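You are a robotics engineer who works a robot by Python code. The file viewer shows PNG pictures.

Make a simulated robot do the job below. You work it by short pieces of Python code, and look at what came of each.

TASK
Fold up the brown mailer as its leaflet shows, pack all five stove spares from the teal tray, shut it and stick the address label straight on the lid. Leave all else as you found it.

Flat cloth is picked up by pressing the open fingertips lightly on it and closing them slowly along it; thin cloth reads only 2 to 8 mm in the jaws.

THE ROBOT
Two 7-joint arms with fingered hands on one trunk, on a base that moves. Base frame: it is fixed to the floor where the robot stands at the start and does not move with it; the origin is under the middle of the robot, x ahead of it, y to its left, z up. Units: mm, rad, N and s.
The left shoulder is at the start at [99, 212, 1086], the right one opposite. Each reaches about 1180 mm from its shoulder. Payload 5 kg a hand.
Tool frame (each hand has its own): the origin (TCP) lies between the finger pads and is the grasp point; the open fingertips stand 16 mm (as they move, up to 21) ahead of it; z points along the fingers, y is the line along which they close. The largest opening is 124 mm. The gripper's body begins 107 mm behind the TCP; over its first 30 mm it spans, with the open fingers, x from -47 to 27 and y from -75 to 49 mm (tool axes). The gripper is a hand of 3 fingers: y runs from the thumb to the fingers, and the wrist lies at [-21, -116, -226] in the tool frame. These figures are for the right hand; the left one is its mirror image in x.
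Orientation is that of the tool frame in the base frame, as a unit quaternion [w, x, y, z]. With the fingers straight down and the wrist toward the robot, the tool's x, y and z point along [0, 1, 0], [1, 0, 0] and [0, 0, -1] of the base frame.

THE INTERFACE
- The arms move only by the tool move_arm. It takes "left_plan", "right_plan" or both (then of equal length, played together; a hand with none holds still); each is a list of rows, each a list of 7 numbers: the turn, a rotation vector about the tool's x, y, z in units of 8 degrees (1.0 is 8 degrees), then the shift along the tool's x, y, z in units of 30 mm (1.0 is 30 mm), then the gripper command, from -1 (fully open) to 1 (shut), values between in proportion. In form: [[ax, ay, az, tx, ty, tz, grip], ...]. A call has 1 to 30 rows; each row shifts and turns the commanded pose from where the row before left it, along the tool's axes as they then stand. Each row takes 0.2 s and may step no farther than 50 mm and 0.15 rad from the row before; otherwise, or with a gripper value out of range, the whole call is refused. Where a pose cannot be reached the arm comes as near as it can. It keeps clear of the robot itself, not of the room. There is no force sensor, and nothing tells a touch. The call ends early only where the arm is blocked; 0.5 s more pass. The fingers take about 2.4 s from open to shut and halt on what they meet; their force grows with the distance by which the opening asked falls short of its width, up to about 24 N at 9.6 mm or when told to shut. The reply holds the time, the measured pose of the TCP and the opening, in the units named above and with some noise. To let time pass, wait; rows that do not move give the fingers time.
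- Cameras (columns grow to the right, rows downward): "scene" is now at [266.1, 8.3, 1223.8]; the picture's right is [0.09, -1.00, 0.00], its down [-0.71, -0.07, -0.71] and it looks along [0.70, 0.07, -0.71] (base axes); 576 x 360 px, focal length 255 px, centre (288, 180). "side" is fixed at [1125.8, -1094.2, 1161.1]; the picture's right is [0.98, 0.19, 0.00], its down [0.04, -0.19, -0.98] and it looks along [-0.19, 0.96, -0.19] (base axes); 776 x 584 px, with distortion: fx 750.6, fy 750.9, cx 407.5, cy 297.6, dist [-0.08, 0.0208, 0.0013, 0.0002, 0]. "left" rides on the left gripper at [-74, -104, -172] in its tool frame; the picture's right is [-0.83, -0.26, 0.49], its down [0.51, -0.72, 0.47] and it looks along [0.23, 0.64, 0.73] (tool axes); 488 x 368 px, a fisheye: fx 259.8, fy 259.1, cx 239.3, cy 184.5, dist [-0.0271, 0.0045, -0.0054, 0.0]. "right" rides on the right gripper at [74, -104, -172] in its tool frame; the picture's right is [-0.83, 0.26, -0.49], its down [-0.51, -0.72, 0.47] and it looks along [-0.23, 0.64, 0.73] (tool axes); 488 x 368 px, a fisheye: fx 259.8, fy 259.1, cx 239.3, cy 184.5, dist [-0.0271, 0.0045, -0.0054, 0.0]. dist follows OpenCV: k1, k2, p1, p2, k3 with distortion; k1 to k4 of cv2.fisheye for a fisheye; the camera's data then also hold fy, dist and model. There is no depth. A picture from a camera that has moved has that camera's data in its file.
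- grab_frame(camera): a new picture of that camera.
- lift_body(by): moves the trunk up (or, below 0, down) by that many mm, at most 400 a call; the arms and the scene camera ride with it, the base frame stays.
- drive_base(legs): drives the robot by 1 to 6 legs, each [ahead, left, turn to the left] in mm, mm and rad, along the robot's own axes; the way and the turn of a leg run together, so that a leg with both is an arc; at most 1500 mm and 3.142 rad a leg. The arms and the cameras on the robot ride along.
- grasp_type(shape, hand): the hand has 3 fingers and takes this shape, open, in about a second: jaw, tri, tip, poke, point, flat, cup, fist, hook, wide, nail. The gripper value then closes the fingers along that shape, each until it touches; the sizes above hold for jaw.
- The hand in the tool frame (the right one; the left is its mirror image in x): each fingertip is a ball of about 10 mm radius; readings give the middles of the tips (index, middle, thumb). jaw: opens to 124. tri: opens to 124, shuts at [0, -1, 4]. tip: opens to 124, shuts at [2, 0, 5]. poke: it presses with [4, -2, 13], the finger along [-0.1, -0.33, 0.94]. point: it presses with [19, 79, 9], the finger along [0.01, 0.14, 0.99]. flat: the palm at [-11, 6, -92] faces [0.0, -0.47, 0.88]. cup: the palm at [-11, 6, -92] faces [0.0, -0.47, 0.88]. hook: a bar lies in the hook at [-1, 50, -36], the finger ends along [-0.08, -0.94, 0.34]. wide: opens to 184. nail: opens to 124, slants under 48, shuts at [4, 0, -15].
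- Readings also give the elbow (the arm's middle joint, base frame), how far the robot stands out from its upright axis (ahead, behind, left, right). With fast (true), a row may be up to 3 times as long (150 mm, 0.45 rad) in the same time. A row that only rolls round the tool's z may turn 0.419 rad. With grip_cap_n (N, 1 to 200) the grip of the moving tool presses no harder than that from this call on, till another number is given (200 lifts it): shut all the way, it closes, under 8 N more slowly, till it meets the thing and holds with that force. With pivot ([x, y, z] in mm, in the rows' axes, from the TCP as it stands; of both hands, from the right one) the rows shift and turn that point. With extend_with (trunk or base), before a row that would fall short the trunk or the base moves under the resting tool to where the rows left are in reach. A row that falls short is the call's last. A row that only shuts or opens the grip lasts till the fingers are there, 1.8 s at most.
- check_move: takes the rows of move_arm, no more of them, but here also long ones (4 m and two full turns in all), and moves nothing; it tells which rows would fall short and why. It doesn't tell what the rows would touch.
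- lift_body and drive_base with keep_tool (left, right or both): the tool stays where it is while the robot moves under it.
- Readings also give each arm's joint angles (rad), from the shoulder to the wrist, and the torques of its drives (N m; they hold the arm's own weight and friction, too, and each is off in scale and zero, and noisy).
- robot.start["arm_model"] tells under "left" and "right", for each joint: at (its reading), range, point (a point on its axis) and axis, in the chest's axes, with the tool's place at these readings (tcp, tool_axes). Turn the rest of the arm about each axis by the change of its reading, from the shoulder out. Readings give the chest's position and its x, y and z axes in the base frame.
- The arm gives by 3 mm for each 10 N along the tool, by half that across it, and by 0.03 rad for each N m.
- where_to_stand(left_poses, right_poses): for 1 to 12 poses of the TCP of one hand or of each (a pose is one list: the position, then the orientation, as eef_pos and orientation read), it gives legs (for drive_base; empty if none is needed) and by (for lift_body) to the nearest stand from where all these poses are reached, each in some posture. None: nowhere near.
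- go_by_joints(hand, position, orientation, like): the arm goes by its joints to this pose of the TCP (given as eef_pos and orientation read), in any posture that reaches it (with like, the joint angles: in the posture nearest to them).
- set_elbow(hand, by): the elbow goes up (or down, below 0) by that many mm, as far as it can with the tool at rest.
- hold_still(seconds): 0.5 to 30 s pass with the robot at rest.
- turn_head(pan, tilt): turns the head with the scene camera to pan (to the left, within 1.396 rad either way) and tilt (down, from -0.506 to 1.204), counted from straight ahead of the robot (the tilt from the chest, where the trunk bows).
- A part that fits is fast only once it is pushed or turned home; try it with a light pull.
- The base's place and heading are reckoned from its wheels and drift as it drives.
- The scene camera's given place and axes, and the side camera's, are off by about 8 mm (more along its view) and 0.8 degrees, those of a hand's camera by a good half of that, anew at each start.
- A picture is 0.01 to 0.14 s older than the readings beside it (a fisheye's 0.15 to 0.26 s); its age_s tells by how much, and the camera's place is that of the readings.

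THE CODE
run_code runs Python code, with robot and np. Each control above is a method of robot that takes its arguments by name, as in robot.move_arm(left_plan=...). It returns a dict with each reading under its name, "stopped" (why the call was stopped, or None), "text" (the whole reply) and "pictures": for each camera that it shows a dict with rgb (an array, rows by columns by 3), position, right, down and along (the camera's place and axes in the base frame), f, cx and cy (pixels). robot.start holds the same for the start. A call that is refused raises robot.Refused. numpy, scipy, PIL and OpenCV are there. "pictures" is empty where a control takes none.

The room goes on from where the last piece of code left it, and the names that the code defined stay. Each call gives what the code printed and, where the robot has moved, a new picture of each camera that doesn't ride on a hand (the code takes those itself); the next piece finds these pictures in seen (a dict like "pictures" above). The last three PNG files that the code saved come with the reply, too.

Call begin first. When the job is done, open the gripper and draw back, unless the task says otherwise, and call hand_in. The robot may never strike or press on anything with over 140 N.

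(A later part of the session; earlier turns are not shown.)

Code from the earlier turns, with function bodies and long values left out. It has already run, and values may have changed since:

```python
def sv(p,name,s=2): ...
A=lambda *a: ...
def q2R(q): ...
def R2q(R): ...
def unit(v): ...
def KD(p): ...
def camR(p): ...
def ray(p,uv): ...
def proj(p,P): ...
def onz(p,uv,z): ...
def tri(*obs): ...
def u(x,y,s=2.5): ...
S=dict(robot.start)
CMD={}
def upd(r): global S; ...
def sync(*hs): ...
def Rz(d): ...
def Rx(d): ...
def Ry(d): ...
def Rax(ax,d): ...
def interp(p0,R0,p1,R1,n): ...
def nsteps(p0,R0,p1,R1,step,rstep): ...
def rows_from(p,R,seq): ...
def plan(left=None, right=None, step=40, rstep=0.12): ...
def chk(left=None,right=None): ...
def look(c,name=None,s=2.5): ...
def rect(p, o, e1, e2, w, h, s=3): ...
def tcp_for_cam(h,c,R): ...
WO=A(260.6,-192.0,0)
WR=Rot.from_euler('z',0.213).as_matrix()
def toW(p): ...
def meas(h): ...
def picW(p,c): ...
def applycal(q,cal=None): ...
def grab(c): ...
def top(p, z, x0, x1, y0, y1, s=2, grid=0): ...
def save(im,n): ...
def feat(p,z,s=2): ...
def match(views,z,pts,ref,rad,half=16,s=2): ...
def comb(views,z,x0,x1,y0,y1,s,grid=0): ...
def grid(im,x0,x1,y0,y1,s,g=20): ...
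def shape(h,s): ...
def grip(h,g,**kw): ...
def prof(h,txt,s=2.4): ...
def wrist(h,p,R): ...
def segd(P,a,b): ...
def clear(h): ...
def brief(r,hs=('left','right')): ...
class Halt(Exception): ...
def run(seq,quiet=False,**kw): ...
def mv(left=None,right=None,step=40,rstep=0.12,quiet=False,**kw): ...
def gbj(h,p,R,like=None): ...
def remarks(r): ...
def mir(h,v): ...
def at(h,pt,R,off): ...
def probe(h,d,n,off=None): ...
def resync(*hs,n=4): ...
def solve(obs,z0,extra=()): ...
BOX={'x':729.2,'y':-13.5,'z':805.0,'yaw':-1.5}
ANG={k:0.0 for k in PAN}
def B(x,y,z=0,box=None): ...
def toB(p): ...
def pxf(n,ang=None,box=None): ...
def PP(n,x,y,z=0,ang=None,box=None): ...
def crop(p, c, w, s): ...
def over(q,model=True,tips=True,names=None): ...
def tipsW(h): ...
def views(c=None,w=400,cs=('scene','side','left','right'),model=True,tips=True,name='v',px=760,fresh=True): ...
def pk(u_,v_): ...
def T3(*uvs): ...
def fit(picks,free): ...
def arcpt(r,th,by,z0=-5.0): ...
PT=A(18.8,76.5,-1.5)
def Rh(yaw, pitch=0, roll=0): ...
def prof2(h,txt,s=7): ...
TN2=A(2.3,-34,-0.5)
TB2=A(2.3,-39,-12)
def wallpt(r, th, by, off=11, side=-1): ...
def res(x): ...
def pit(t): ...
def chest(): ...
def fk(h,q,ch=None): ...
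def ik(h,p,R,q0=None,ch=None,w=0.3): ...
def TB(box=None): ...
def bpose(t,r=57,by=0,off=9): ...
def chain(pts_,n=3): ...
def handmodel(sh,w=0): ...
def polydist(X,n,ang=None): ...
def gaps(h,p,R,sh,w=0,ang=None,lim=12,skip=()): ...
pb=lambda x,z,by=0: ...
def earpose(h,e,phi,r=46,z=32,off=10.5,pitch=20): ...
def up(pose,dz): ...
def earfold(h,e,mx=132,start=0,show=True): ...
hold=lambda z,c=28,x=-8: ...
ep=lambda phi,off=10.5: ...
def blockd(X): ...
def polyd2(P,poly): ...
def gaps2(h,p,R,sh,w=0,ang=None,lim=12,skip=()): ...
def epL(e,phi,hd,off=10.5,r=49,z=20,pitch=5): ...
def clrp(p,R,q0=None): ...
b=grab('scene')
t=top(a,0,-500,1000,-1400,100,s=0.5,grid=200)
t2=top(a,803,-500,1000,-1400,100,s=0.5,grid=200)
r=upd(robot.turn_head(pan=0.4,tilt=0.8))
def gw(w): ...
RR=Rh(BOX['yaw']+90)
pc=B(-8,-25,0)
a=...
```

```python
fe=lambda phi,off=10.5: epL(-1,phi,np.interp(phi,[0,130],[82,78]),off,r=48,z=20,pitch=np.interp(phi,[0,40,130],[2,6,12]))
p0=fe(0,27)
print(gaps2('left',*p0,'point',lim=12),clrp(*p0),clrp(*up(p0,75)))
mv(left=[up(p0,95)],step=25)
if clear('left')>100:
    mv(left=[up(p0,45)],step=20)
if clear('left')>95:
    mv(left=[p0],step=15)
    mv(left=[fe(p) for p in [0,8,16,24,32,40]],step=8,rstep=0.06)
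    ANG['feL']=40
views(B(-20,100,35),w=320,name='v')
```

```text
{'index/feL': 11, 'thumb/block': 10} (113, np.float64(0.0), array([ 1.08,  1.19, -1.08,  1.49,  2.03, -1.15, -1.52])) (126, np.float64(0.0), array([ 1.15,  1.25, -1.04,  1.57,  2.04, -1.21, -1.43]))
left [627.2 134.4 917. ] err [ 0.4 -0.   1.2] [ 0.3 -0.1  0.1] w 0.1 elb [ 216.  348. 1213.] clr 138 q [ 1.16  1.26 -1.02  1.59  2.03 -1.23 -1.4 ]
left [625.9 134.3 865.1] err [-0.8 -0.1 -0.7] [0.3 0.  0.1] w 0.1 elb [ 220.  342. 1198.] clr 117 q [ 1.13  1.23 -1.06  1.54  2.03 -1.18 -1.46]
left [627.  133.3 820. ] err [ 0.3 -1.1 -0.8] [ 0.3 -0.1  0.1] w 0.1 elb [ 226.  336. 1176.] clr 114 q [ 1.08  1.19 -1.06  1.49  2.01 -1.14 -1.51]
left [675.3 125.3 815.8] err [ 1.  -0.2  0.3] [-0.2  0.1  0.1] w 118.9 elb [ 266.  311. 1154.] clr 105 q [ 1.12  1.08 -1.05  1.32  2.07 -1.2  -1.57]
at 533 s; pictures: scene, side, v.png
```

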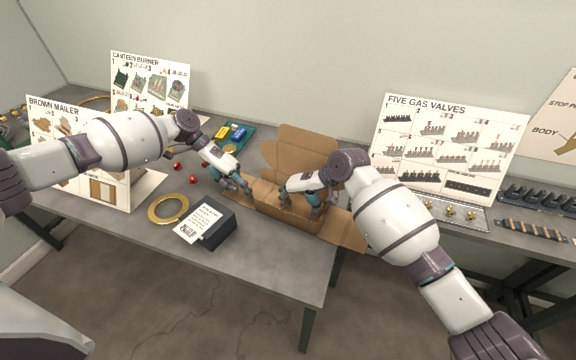

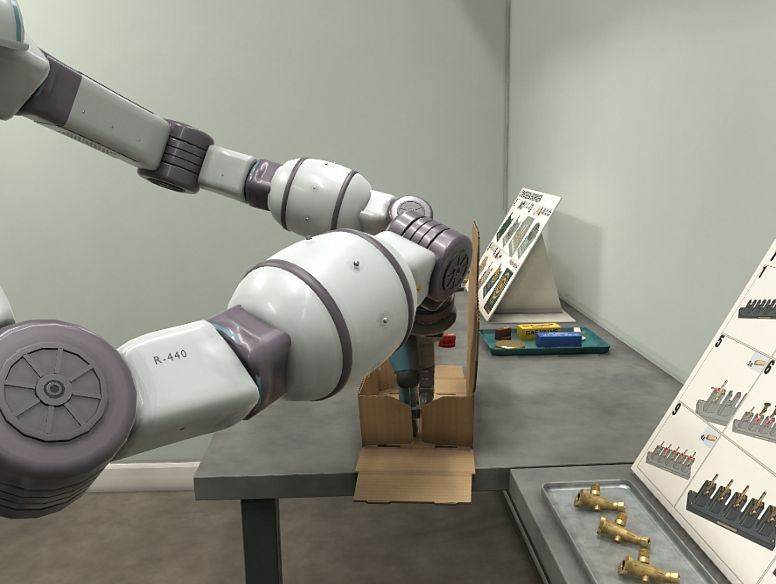

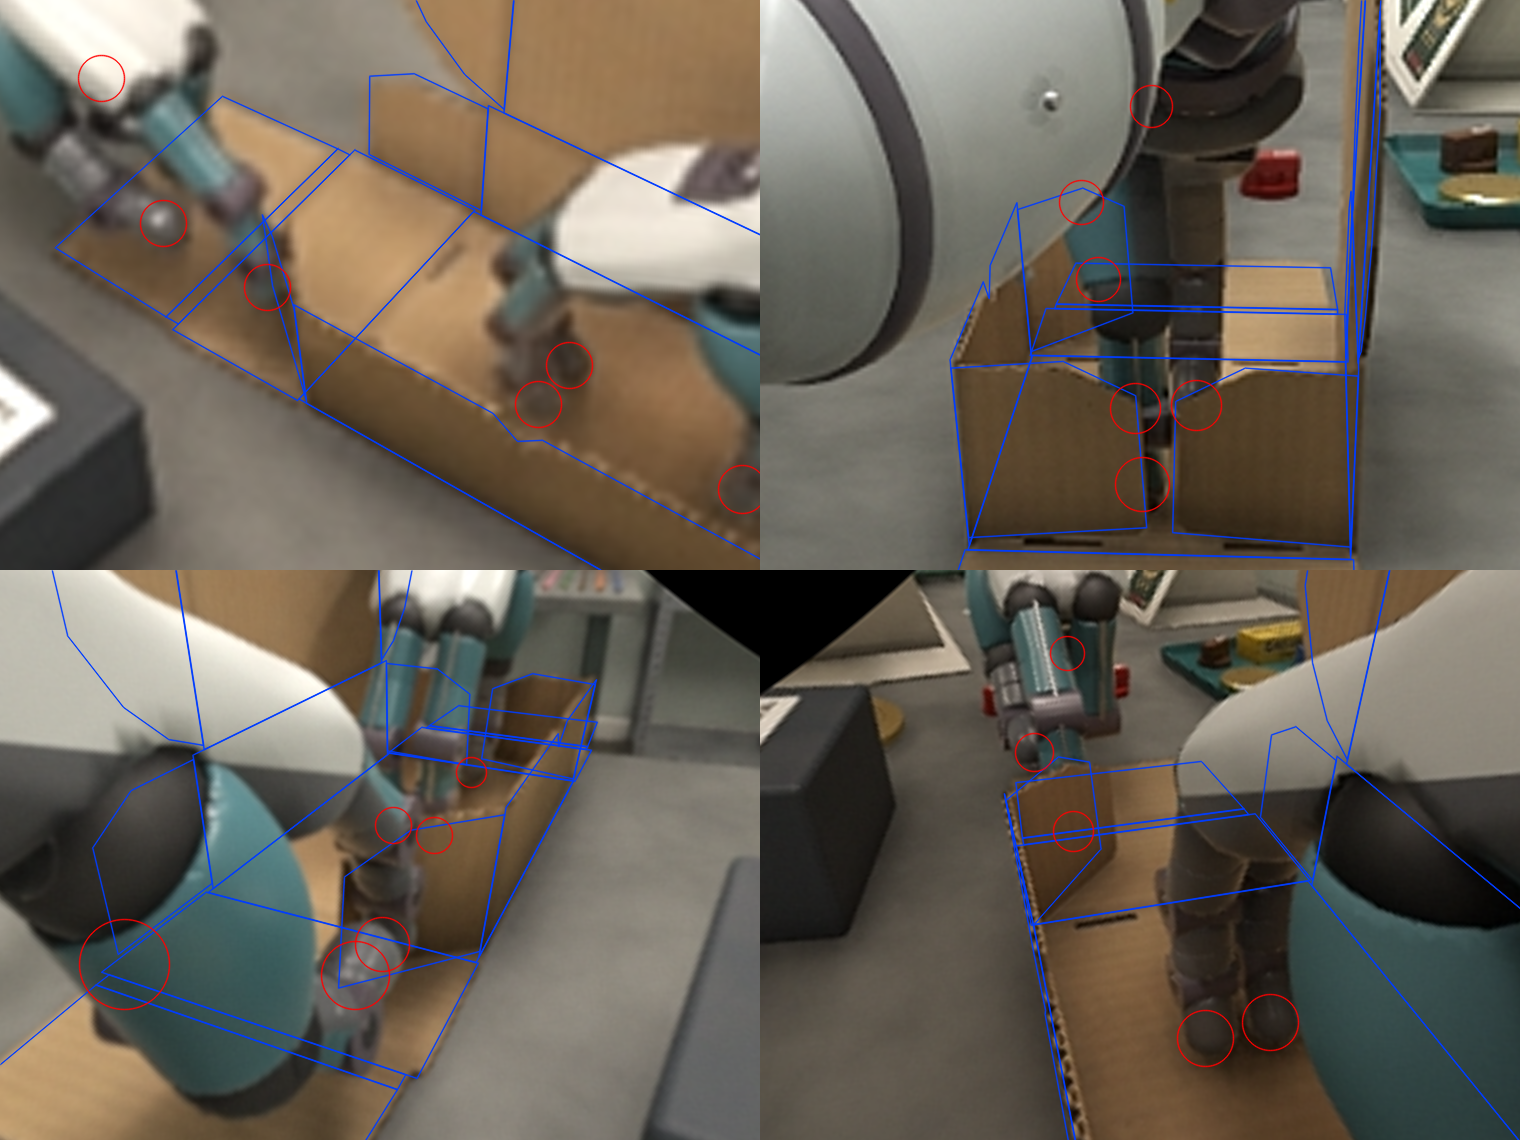

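```python
mv(left=[fe(p) for p in [48,56,64,72,80,88,96,104,112,120,126,131]],step=8,rstep=0.06)
ANG['feL']=131
views(B(-20,100,35),w=320,name='v0')
mv(left=[fe(p) for p in [121,111,101,91,81,71]]+[fe(70,30)],step=10,rstep=0.08)
ANG['feL']=90
be=lambda phi,off=10.5: epL(1,phi,np.interp(phi,[0,60,130],[90,82,70]),off,r=49,z=18,pitch=np.interp(phi,[0,40,130],[10,10,15]))
p0=be(0,26); p1=(p0[0]+A(0,42,0),p0[1]); pa=be(60,10.5); 
p,R=CMD['left']
via=[(A(p[0],p1[0][1],p1[0][2]+25),Rh(-90,5)),(A(p1[0][0],p1[0][1],p1[0][2]+25),Rh(-94,5)),p0]
for v in via: print(v[0].round(0),gaps2('left',*v,'point',lim=14),clrp(*v))
mid=((via[0][0]+via[1][0])/2,via[0][1]); print(gaps2('left',*mid,'point',lim=14),clrp(*mid))
views(B(0,100,35),w=320,name='v')
```

```text
left [685.   55.  808.7] err [-0.3 -1.   1.1] [ 0.3 -0.3  0.2] w 118.9 elb [ 271.  298. 1129.] clr 142 q [ 1.08  1.03 -1.03  1.37  2.11 -1.1  -1.52]
left [685.3 124.4 813.5] err [ 0.1 -0.9  0.6] [-0.   0.1 -0.1] w 118.9 elb [ 272.  304. 1146.] clr 101 q [ 1.12  1.05 -1.04  1.27  2.09 -1.21 -1.59]
[685. 158. 833.] {} (83, np.float64(0.0), array([ 1.17,  1.06, -1.05,  1.23,  2.05, -1.33, -1.65]))
[822. 158. 833.] {} (160, np.float64(0.0), array([ 1.47,  0.64, -1.14,  0.45,  1.97, -1.59, -1.95]))
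[822. 116. 808.] {'index/beL': 13, 'index/table': 12} (184, np.float64(0.0), array([ 1.44,  0.56, -1.12,  0.36,  2.02, -1.61, -2.01]))
{} (100, np.float64(0.0), array([ 1.29,  0.9 , -1.08,  0.96,  2.02, -1.42, -1.71]))
at 539 s; pictures: scene, side, v0.png, v.png
```

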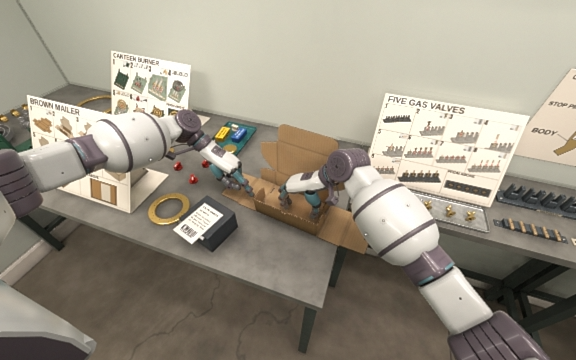

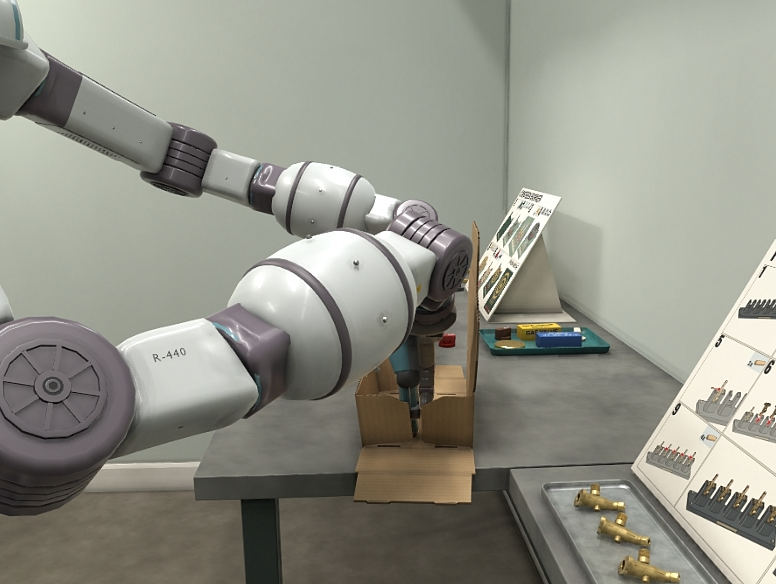

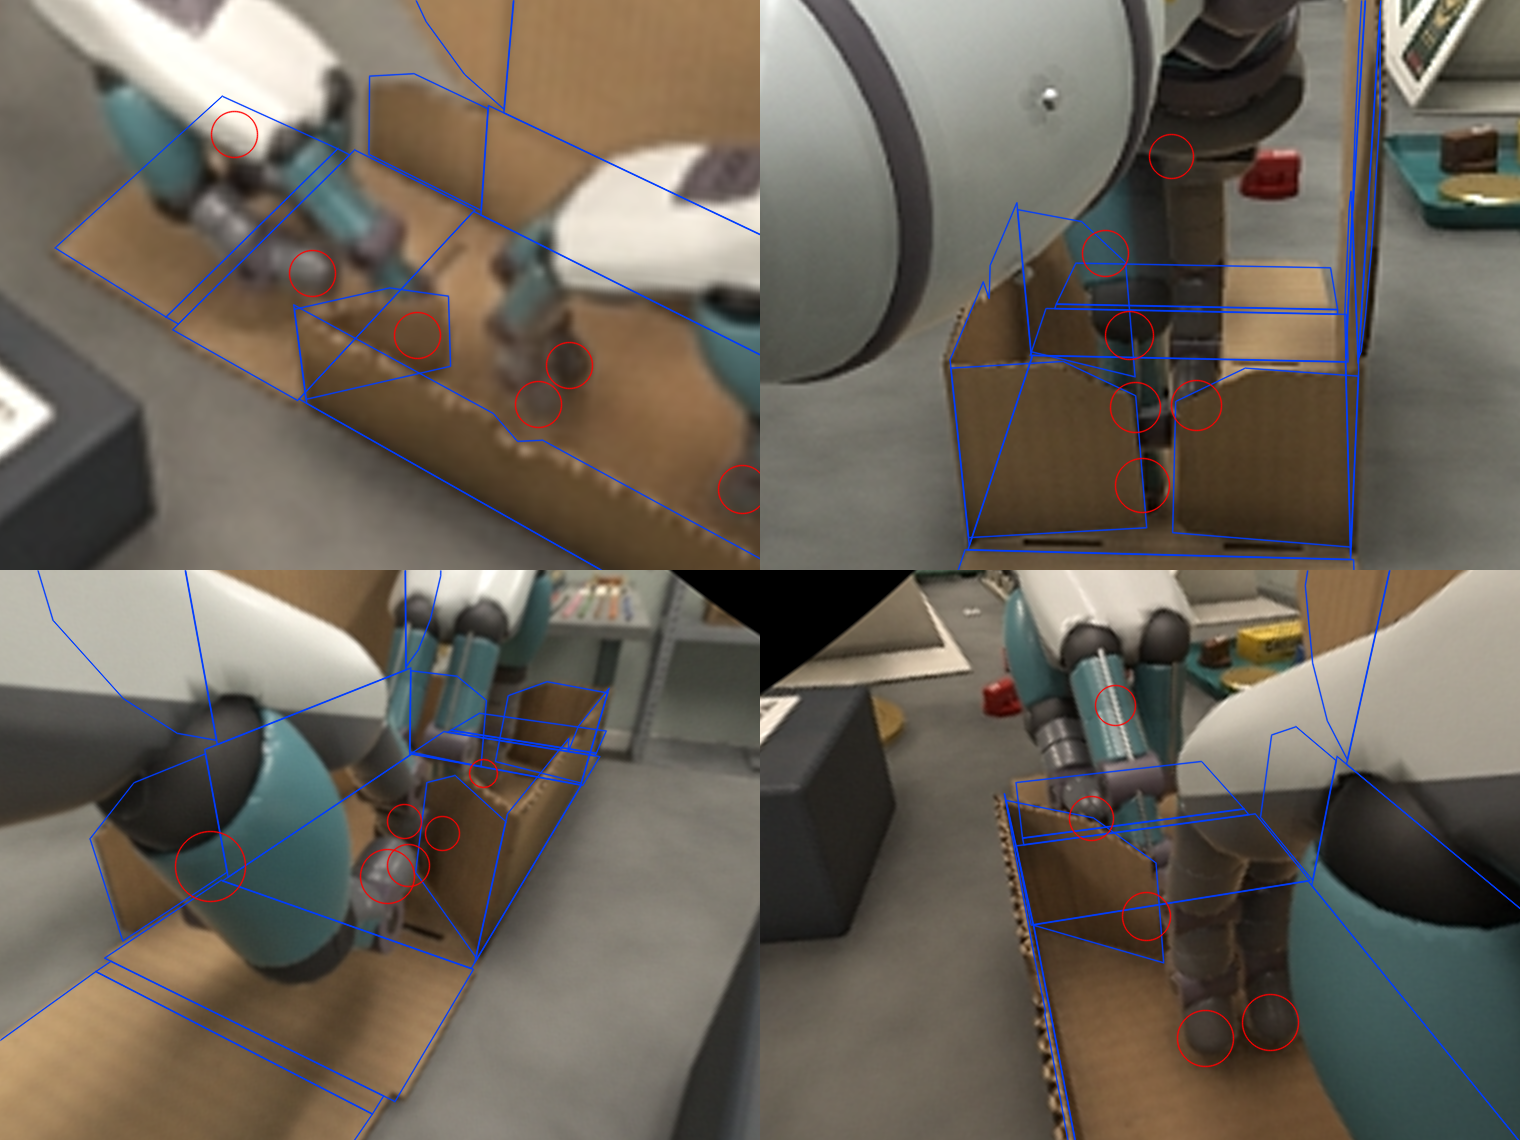

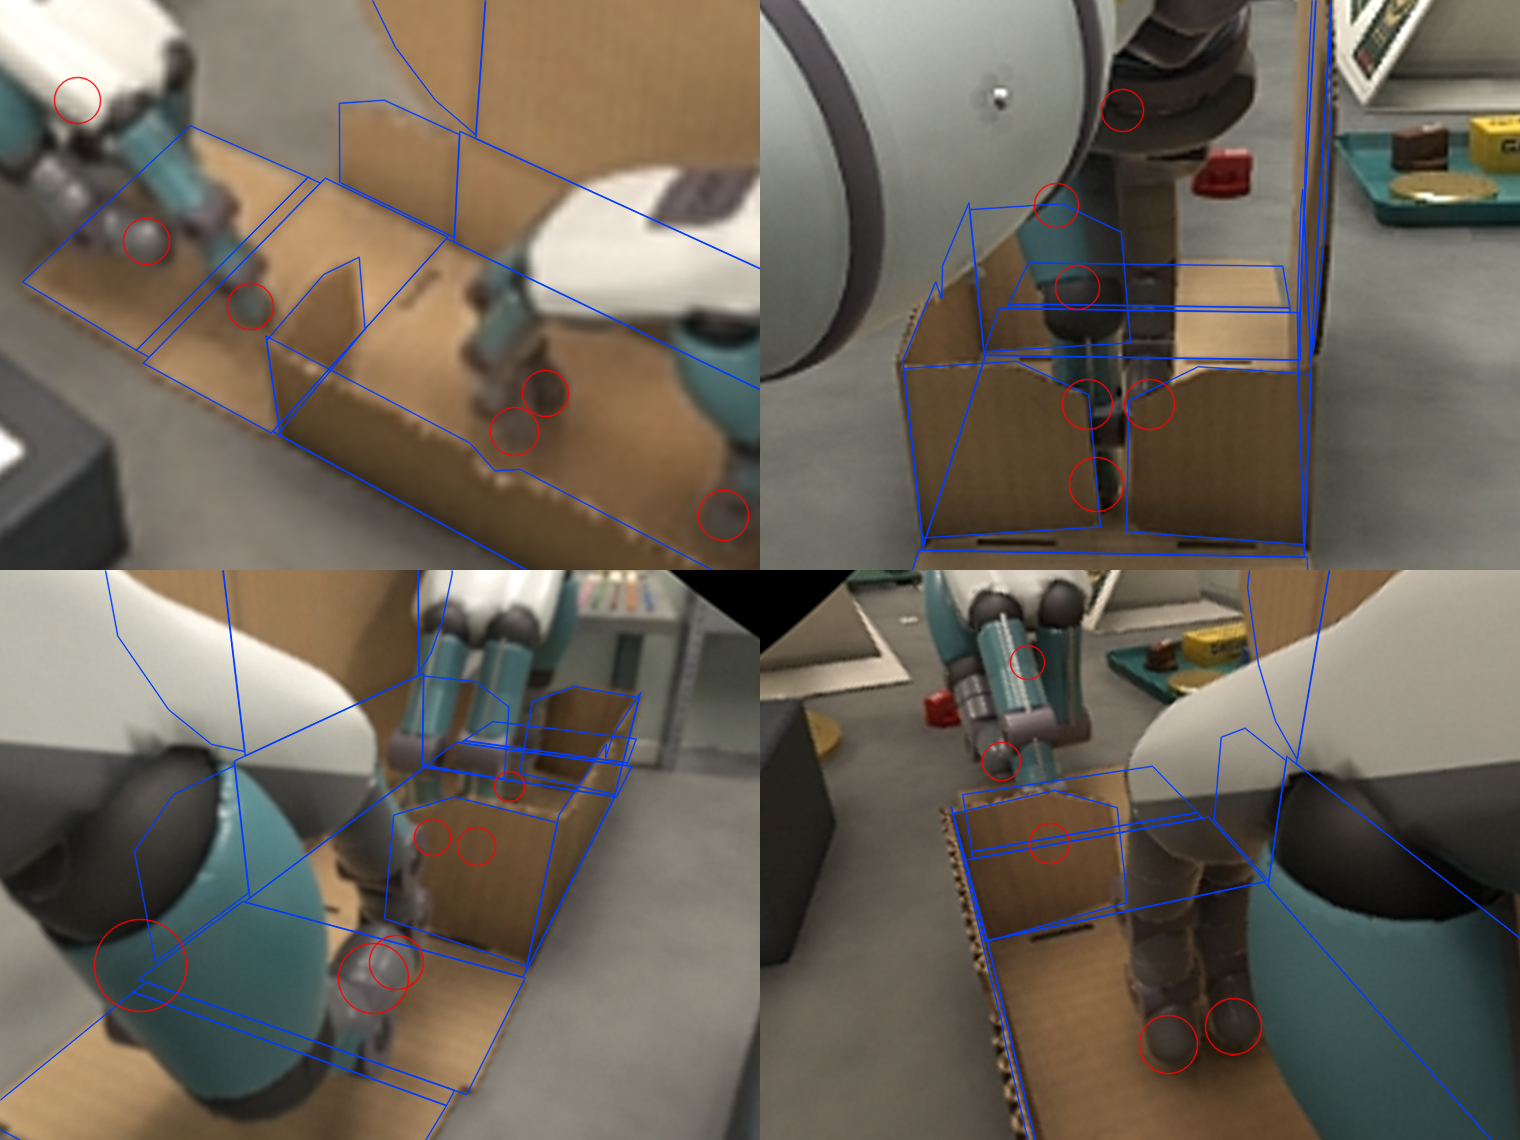

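```python
ANG.update(feL=88,front=83)
be=lambda phi,off=10.5: epL(1,phi,np.interp(phi,[0,60,130],[85,80,70]),off,r=49,z=18,pitch=np.interp(phi,[0,40,130],[6,8,15]))
p0=be(0,26)
Rv=Rh(-88,-4)
via=[(at('left',B(10,172,40),Rv,PT),Rv),(at('left',B(45,188,45),Rv,PT),Rv),(at('left',B(92,188,45),Rv,PT),Rv),p0]
for v in via: print(v[0].round(0),gaps2('left',*v,'point',lim=14),clrp(*v))
assert min(clrp(*v)[0] for v in via)>97
for v in via: mv(left=[v],step=20)
mv(left=[be(p) for p in [0,8,16,24,32,40]],step=8,rstep=0.06)
ANG['beL']=40
views(B(20,100,35),w=320,name='v')
```

```text
[732. 144. 849.] {} (128, np.float64(0.0), array([ 1.29,  0.99, -1.11,  1.22,  1.88, -1.31, -1.49]))
[769. 157. 854.] {} (130, np.float64(0.0), array([ 1.35,  0.91, -1.13,  1.05,  1.88, -1.37, -1.56]))
[816. 153. 854.] {} (154, np.float64(0.0), array([ 1.43,  0.79, -1.16,  0.83,  1.87, -1.41, -1.63]))
[815. 118. 814.] {'index/beL': 12, 'index/table': 12} (157, np.float64(0.0), array([ 1.38,  0.7 , -1.11,  0.67,  2.  , -1.45, -1.79]))
left [731.5 142.5 848.3] err [-1.  -1.8 -0.5] [ 0.1 -0.2  0. ] w 118.9 elb [ 316.  286. 1169.] clr 129 q [ 1.28  0.99 -1.1   1.22  1.87 -1.32 -1.49]
left [769.  156.6 855.5] err [ 0.3 -0.6  1.7] [-0.2 -0.   0.2] w 118.9 elb [ 350.  260. 1165.] clr 130 q [ 1.35  0.91 -1.11  1.05  1.87 -1.38 -1.55]
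left [817.  151.7 853.8] err [ 1.5 -1.5 -0. ] [ 0.  -0.2  0. ] w 118.9 elb [ 400.  217. 1168.] clr 155 q [ 1.41  0.78 -1.1   0.84  1.83 -1.43 -1.62]
left [815.9 118.1 813.3] err [ 0.7 -0.2 -0.2] [-0.  -0.4  0.1] w 118.9 elb [ 415.  186. 1135.] clr 157 q [ 1.36  0.7  -1.06  0.68  1.96 -1.46 -1.79]
left [760.7 116.9 811.1] err [-0.4 -1.4  0.2] [0.  0.1 0.6] w 118.9 elb [ 346.  244. 1125.] clr 122 q [ 1.22  0.86 -1.    0.98  2.01 -1.35 -1.65]
at 545 s; pictures: scene, side, v.png
```

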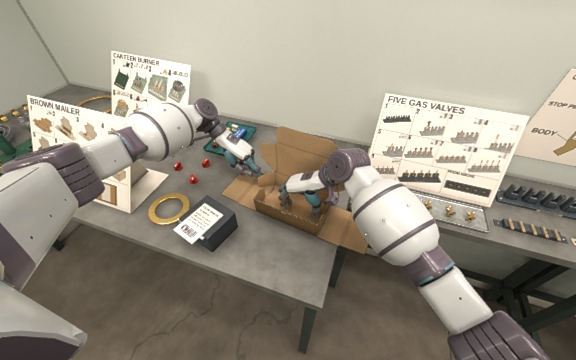

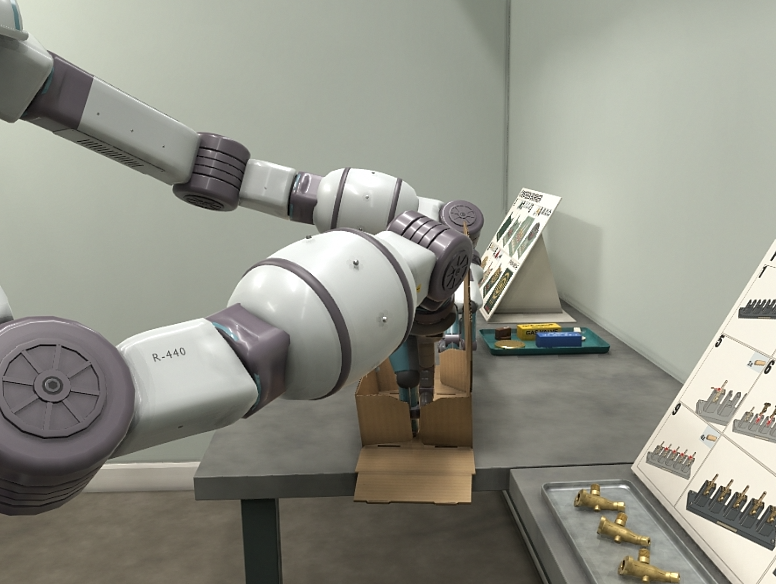

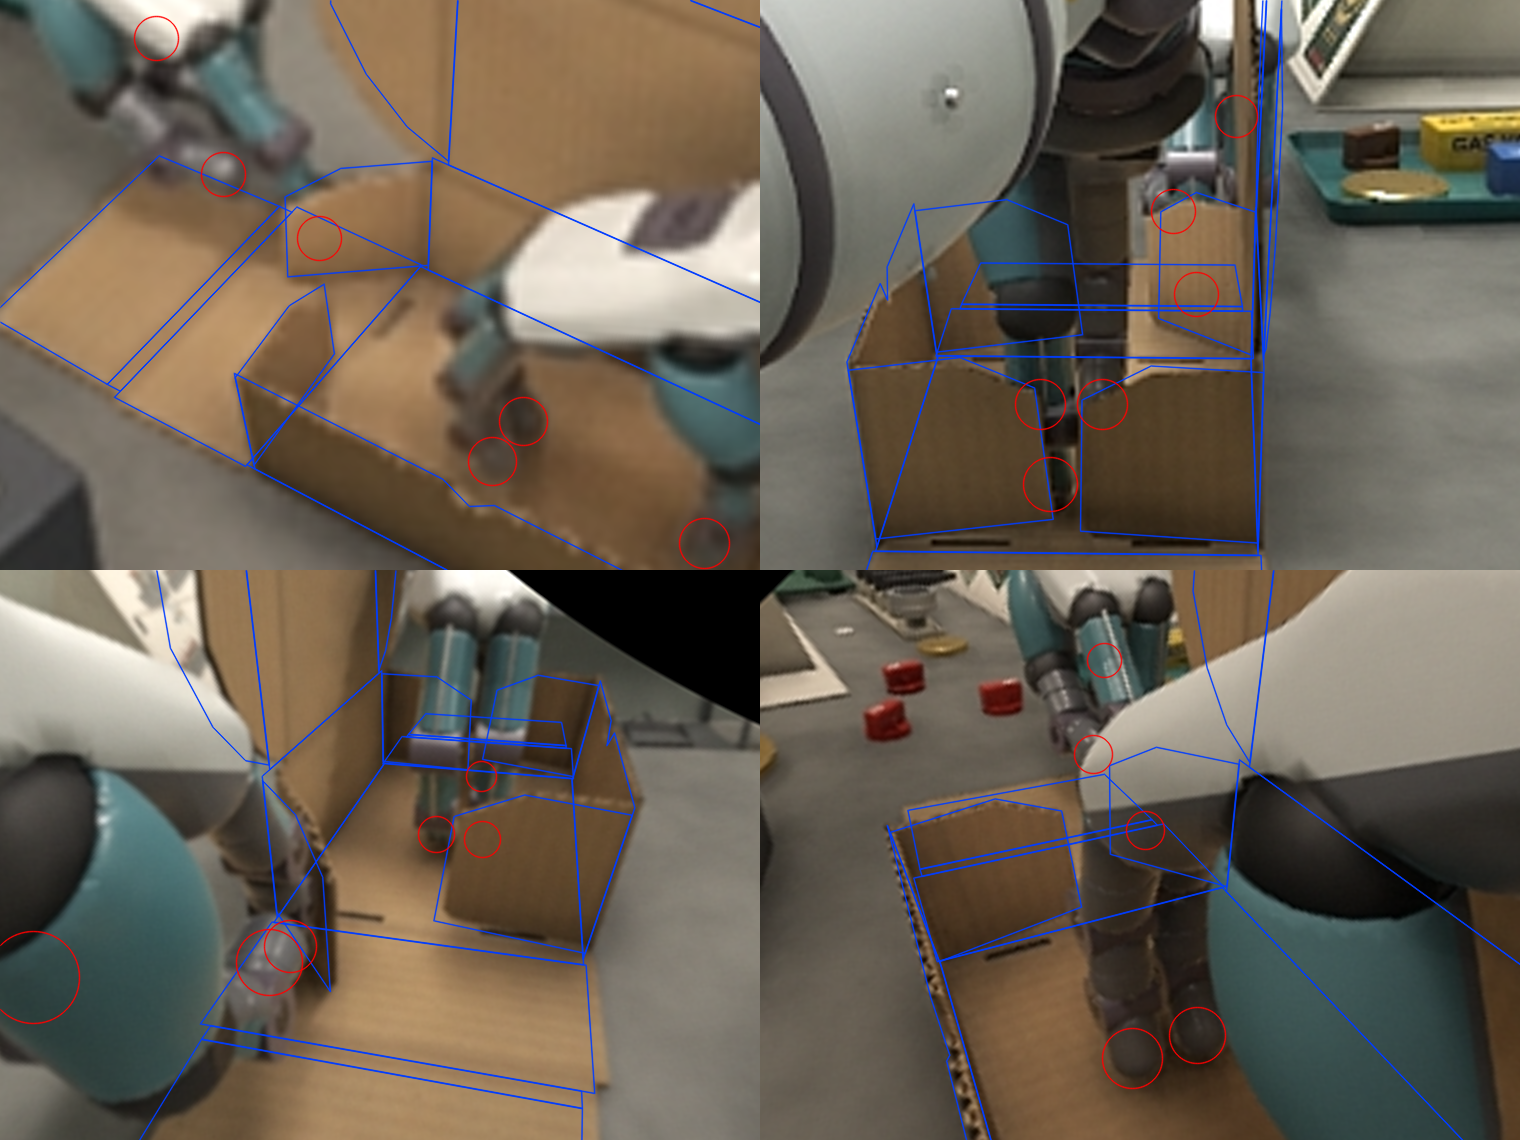

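```python
mv(left=[be(p) for p in [48,56,64,72,80,88,96,104,112,120,126,131]],step=8,rstep=0.06)
ANG['beL']=131
views(B(20,100,35),w=320,name='v0')
mv(left=[be(p) for p in [121,111,101,91,81,71]]+[be(70,25)],step=10,rstep=0.08)
ANG['beL']=90
mv(left=[(A(715,110,900),Rh(-90,0))],step=25)
views(B(0,60,35),w=360,name='v')
```

```text
left [718.6  50.7 803. ] err [-1.1 -0.4  1.2] [-0.1  0.1  0.1] w 0.2 elb [ 276.  285. 1110.] clr 140 q [ 1.03  0.98 -0.95  1.31  2.12 -1.03 -1.46]
left [744.  115.7 808.6] err [1.3 0.1 0.8] [-0. -0. -0.] w 119.3 elb [ 320.  266. 1119.] clr 110 q [ 1.16  0.92 -0.98  1.07  2.06 -1.29 -1.62]
left [714.1 108.9 900.3] err [-0.9 -1.1  0.3] [ 0.3 -0.4  0.1] w 119.3 elb [ 301.  302. 1177.] clr 151 q [ 1.28  1.04 -1.06  1.36  1.92 -1.34 -1.43]
at 551 s; pictures: scene, side, v0.png, v.png
```

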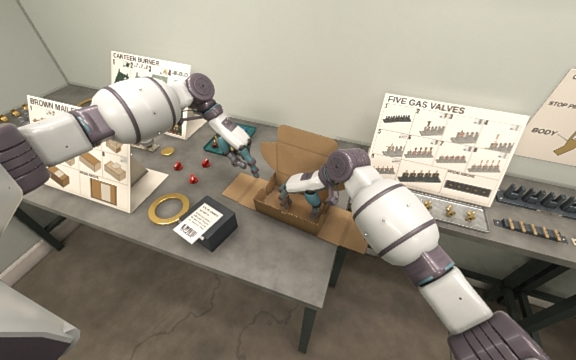

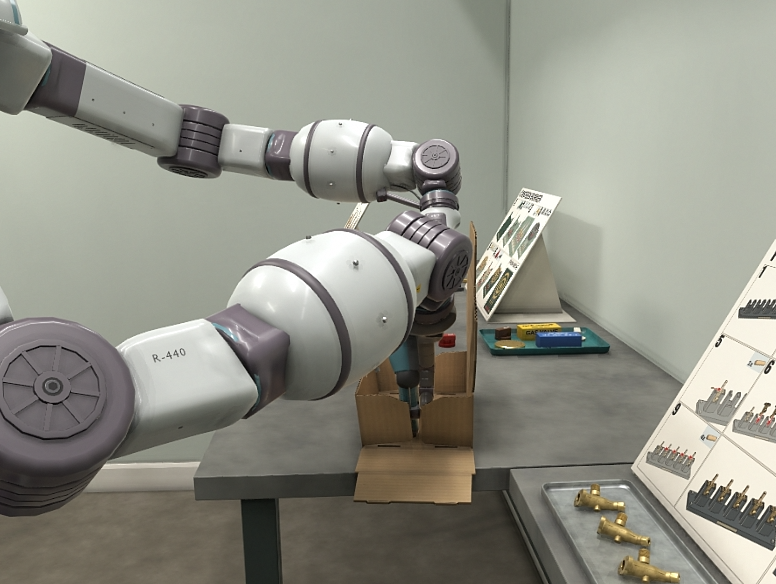

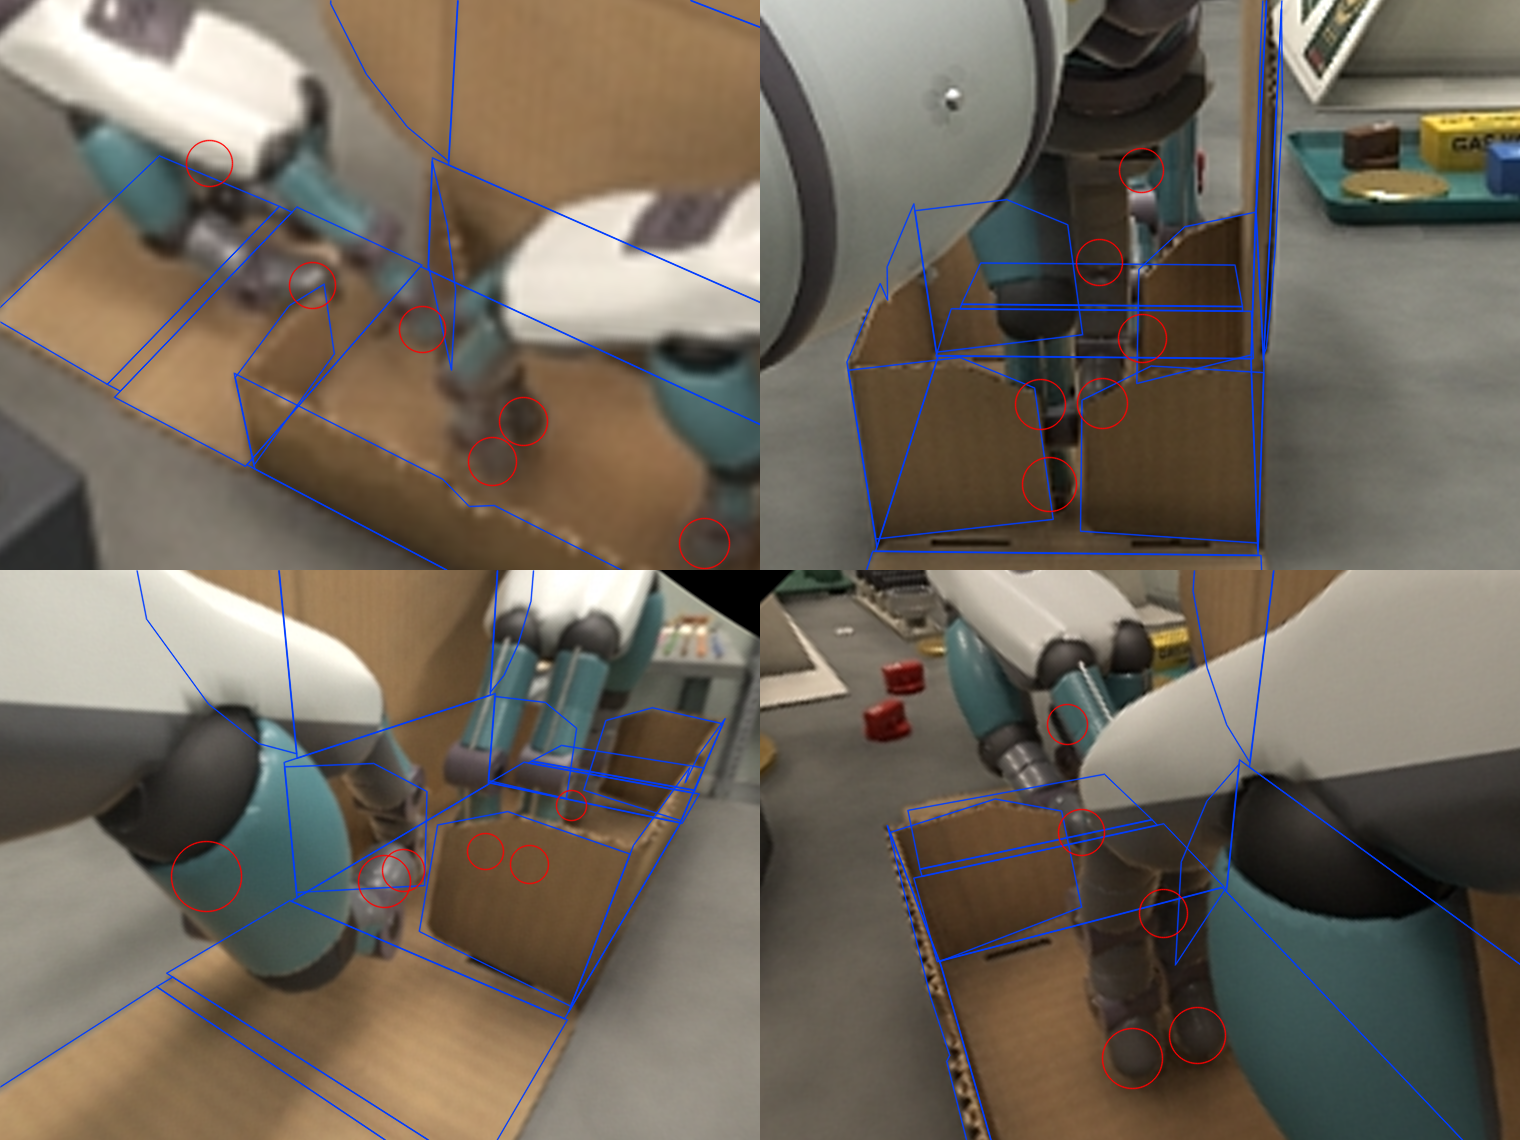

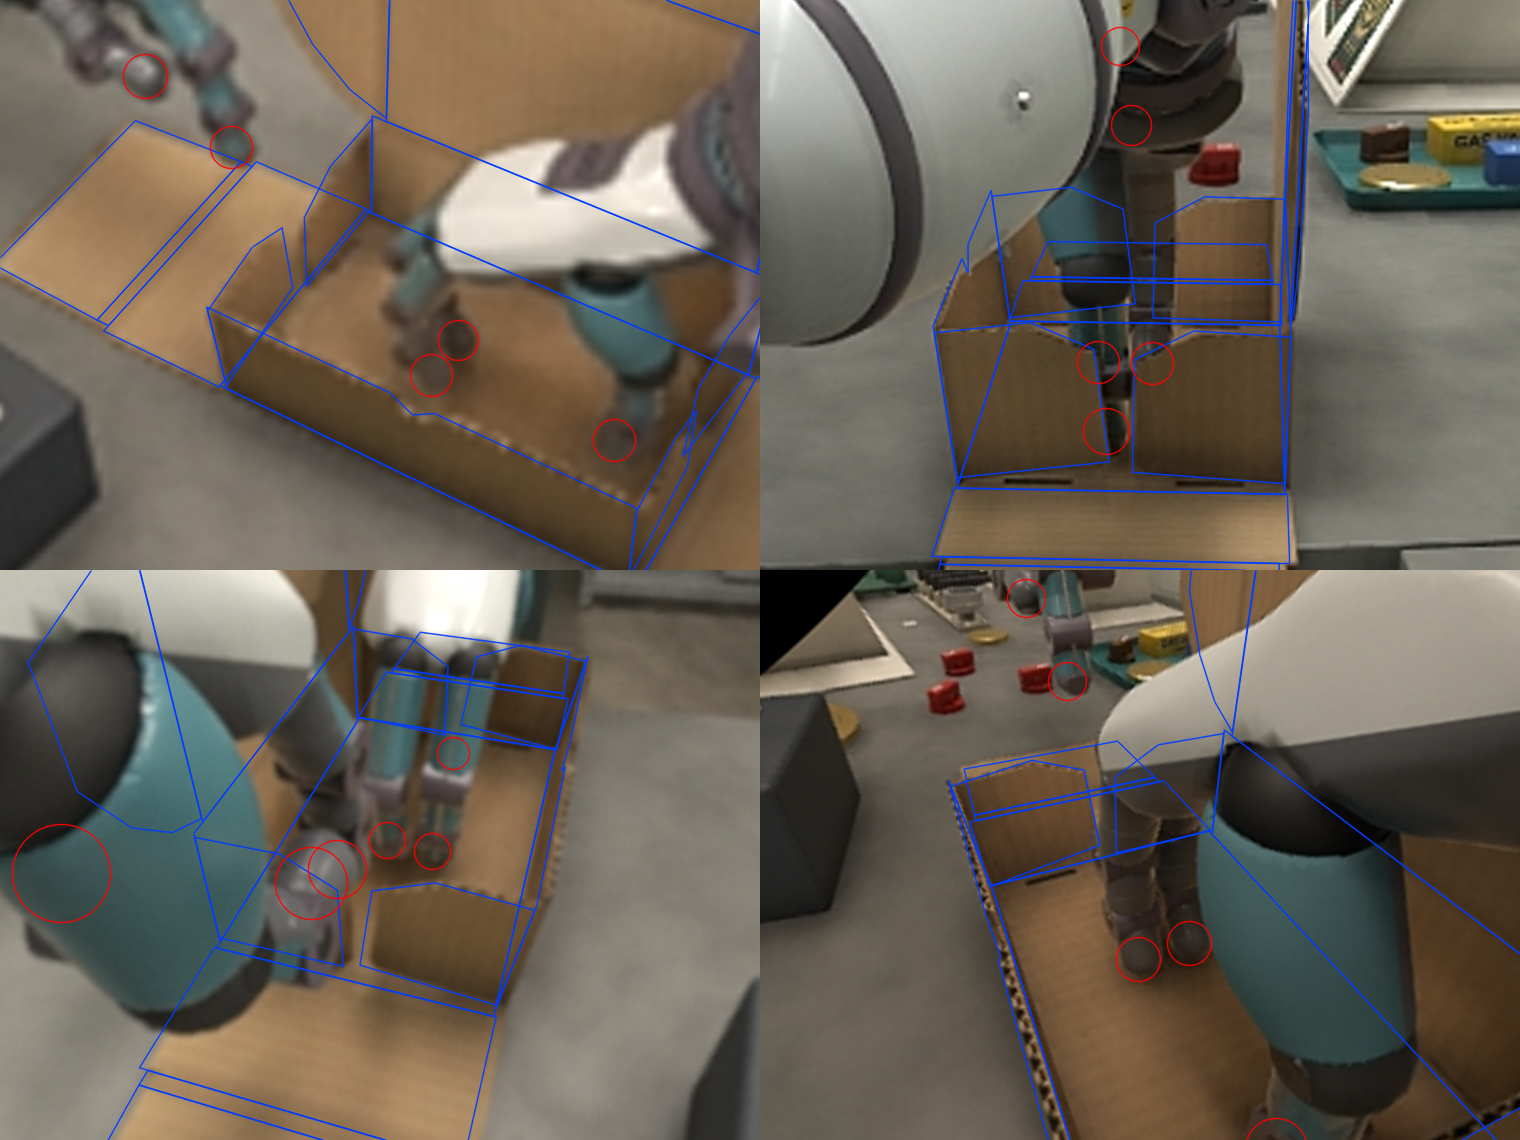

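```python
ANG.update(back=90,lid=0,beL=90)
pc=B(-6,-40,0)
print(gaps2('right',A(pc[0],pc[1],818),RR,'jaw',6,lim=20,skip=('base',)))
mv(right=[up(CMD['right'],18)],step=8,quiet=True)
grip('right',gw(6))
mv(right=[(A(pc[0],pc[1],826),RR)],step=10,quiet=True)
mv(right=[(A(pc[0],pc[1],811),RR)],step=4)
print(S['right_fingertips'])
shape('left','nail'); grip('left',0.12)
print(TN2,TB2,S['left_fingertips'])
RN=Rh(BOX['yaw']-90,14)
pn=lambda by,z,bx=0,R=None: (at('left',B(bx,by,z),RN if R is None else R,TN2),RN if R is None else R)
for z in (60,20,-4.5): print(z,gaps2('left',*pn(262,z),'nail',lim=14),clrp(*pn(262,z)))
```

```text
{'index/table': 2, 'middle/table': 2, 'thumb/feR': 9, 'thumb/beR': 11, 'thumb/table': 3}
right [ 681.2 -141.6  819.3] err [-1.2  1.   8.3] [ 0.1 -0.   0. ] w 6.5 elb [ 402. -579.  974.] clr 290 q [ 1.05  0.19 -0.92  1.48  1.03 -1.26 -0.61]
[[8.6, 11.6, 5.4], [-15.0, 12.0, 5.0], [0.1, -13.6, 3.6]]
[  2.3 -34.   -0.5] [  2.3 -39.  -12. ] [[-2.7, 34.5, -7.8], [12.7, -3.9, -57.1], [-2.2, -37.2, -9.3]]
60 {} (95, np.float64(0.0), array([ 1.21,  0.96, -0.98,  1.1 ,  2.13, -1.5 , -1.72]))
20 {} (97, np.float64(0.0), array([ 1.19,  0.93, -0.98,  1.04,  2.12, -1.48, -1.78]))
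-4.5 {'index/inL': 13, 'thumb/inL': 8, 'thumb/table': -4} (101, np.float64(0.0), array([ 1.17,  0.9 , -0.98,  0.99,  2.11, -1.48, -1.81]))
at 559 s; pictures: scene, side
```

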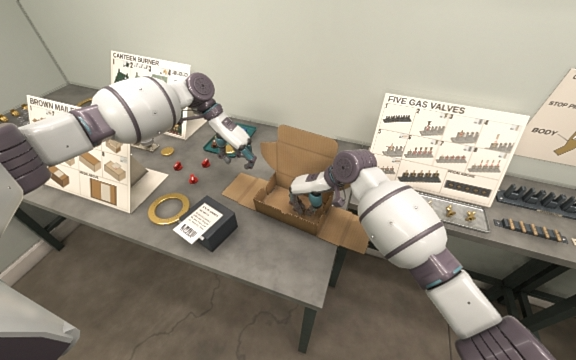

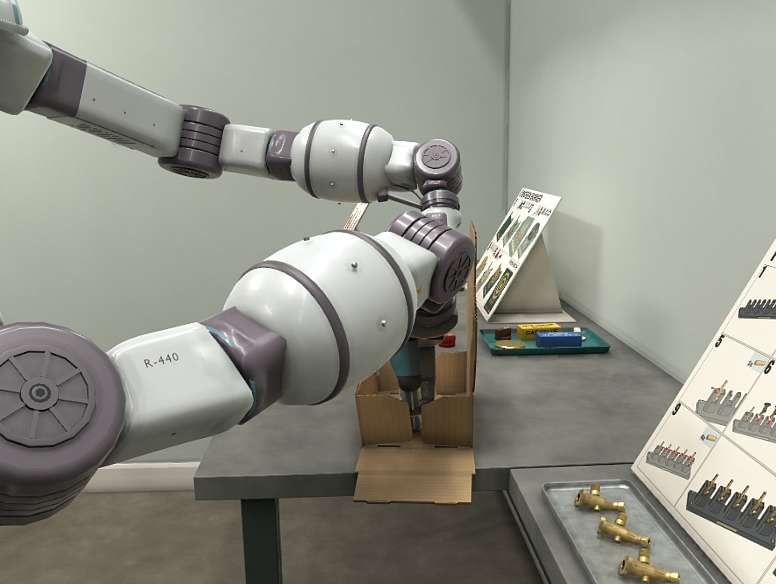

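```python
r=upd(robot.set_elbow(hand='left',by=-70)); brief(r,('left',))
mv(left=[pn(240,70,8)],step=20)
if clear('left')>100:
    mv(left=[pn(262,40,8)],step=15)
if clear('left')>100:
    mv(left=[pn(262,6,8)],step=15)
views(B(0,240,10),w=220,name='v')
```

```text
left [715.2 109.6 900. ] err [ 0.2 -0.4  0. ] [ 0.1 -0.2  0.1] w 54.5 elb [ 297.  276. 1117.] clr 149 q [ 1.07  0.94 -0.68  1.35  1.73 -1.5  -1.39]
left [719.8 100.7 883.5] err [ 0.1 -1.3  0.8] [-0.1 -0.2  0.1] w 54.5 elb [ 311.  252. 1093.] clr 118 q [ 1.06  0.86 -0.62  1.15  1.9  -1.61 -1.61]
left [722.3 122.6 852.9] err [ 0.8 -1.3  0.2] [-0.1 -0.2  0.2] w 54.5 elb [ 320.  245. 1089.] clr 105 q [ 1.06  0.84 -0.62  1.05  1.88 -1.62 -1.69]
left [721.8 122.8 819.6] err [ 0.3 -1.1  0.9] [ 0.  -0.2  0.2] w 54.5 elb [ 324.  230. 1075.] clr 112 q [ 1.05  0.8  -0.62  0.99  1.86 -1.61 -1.74]
at 563 s; pictures: scene, side, v.png
```

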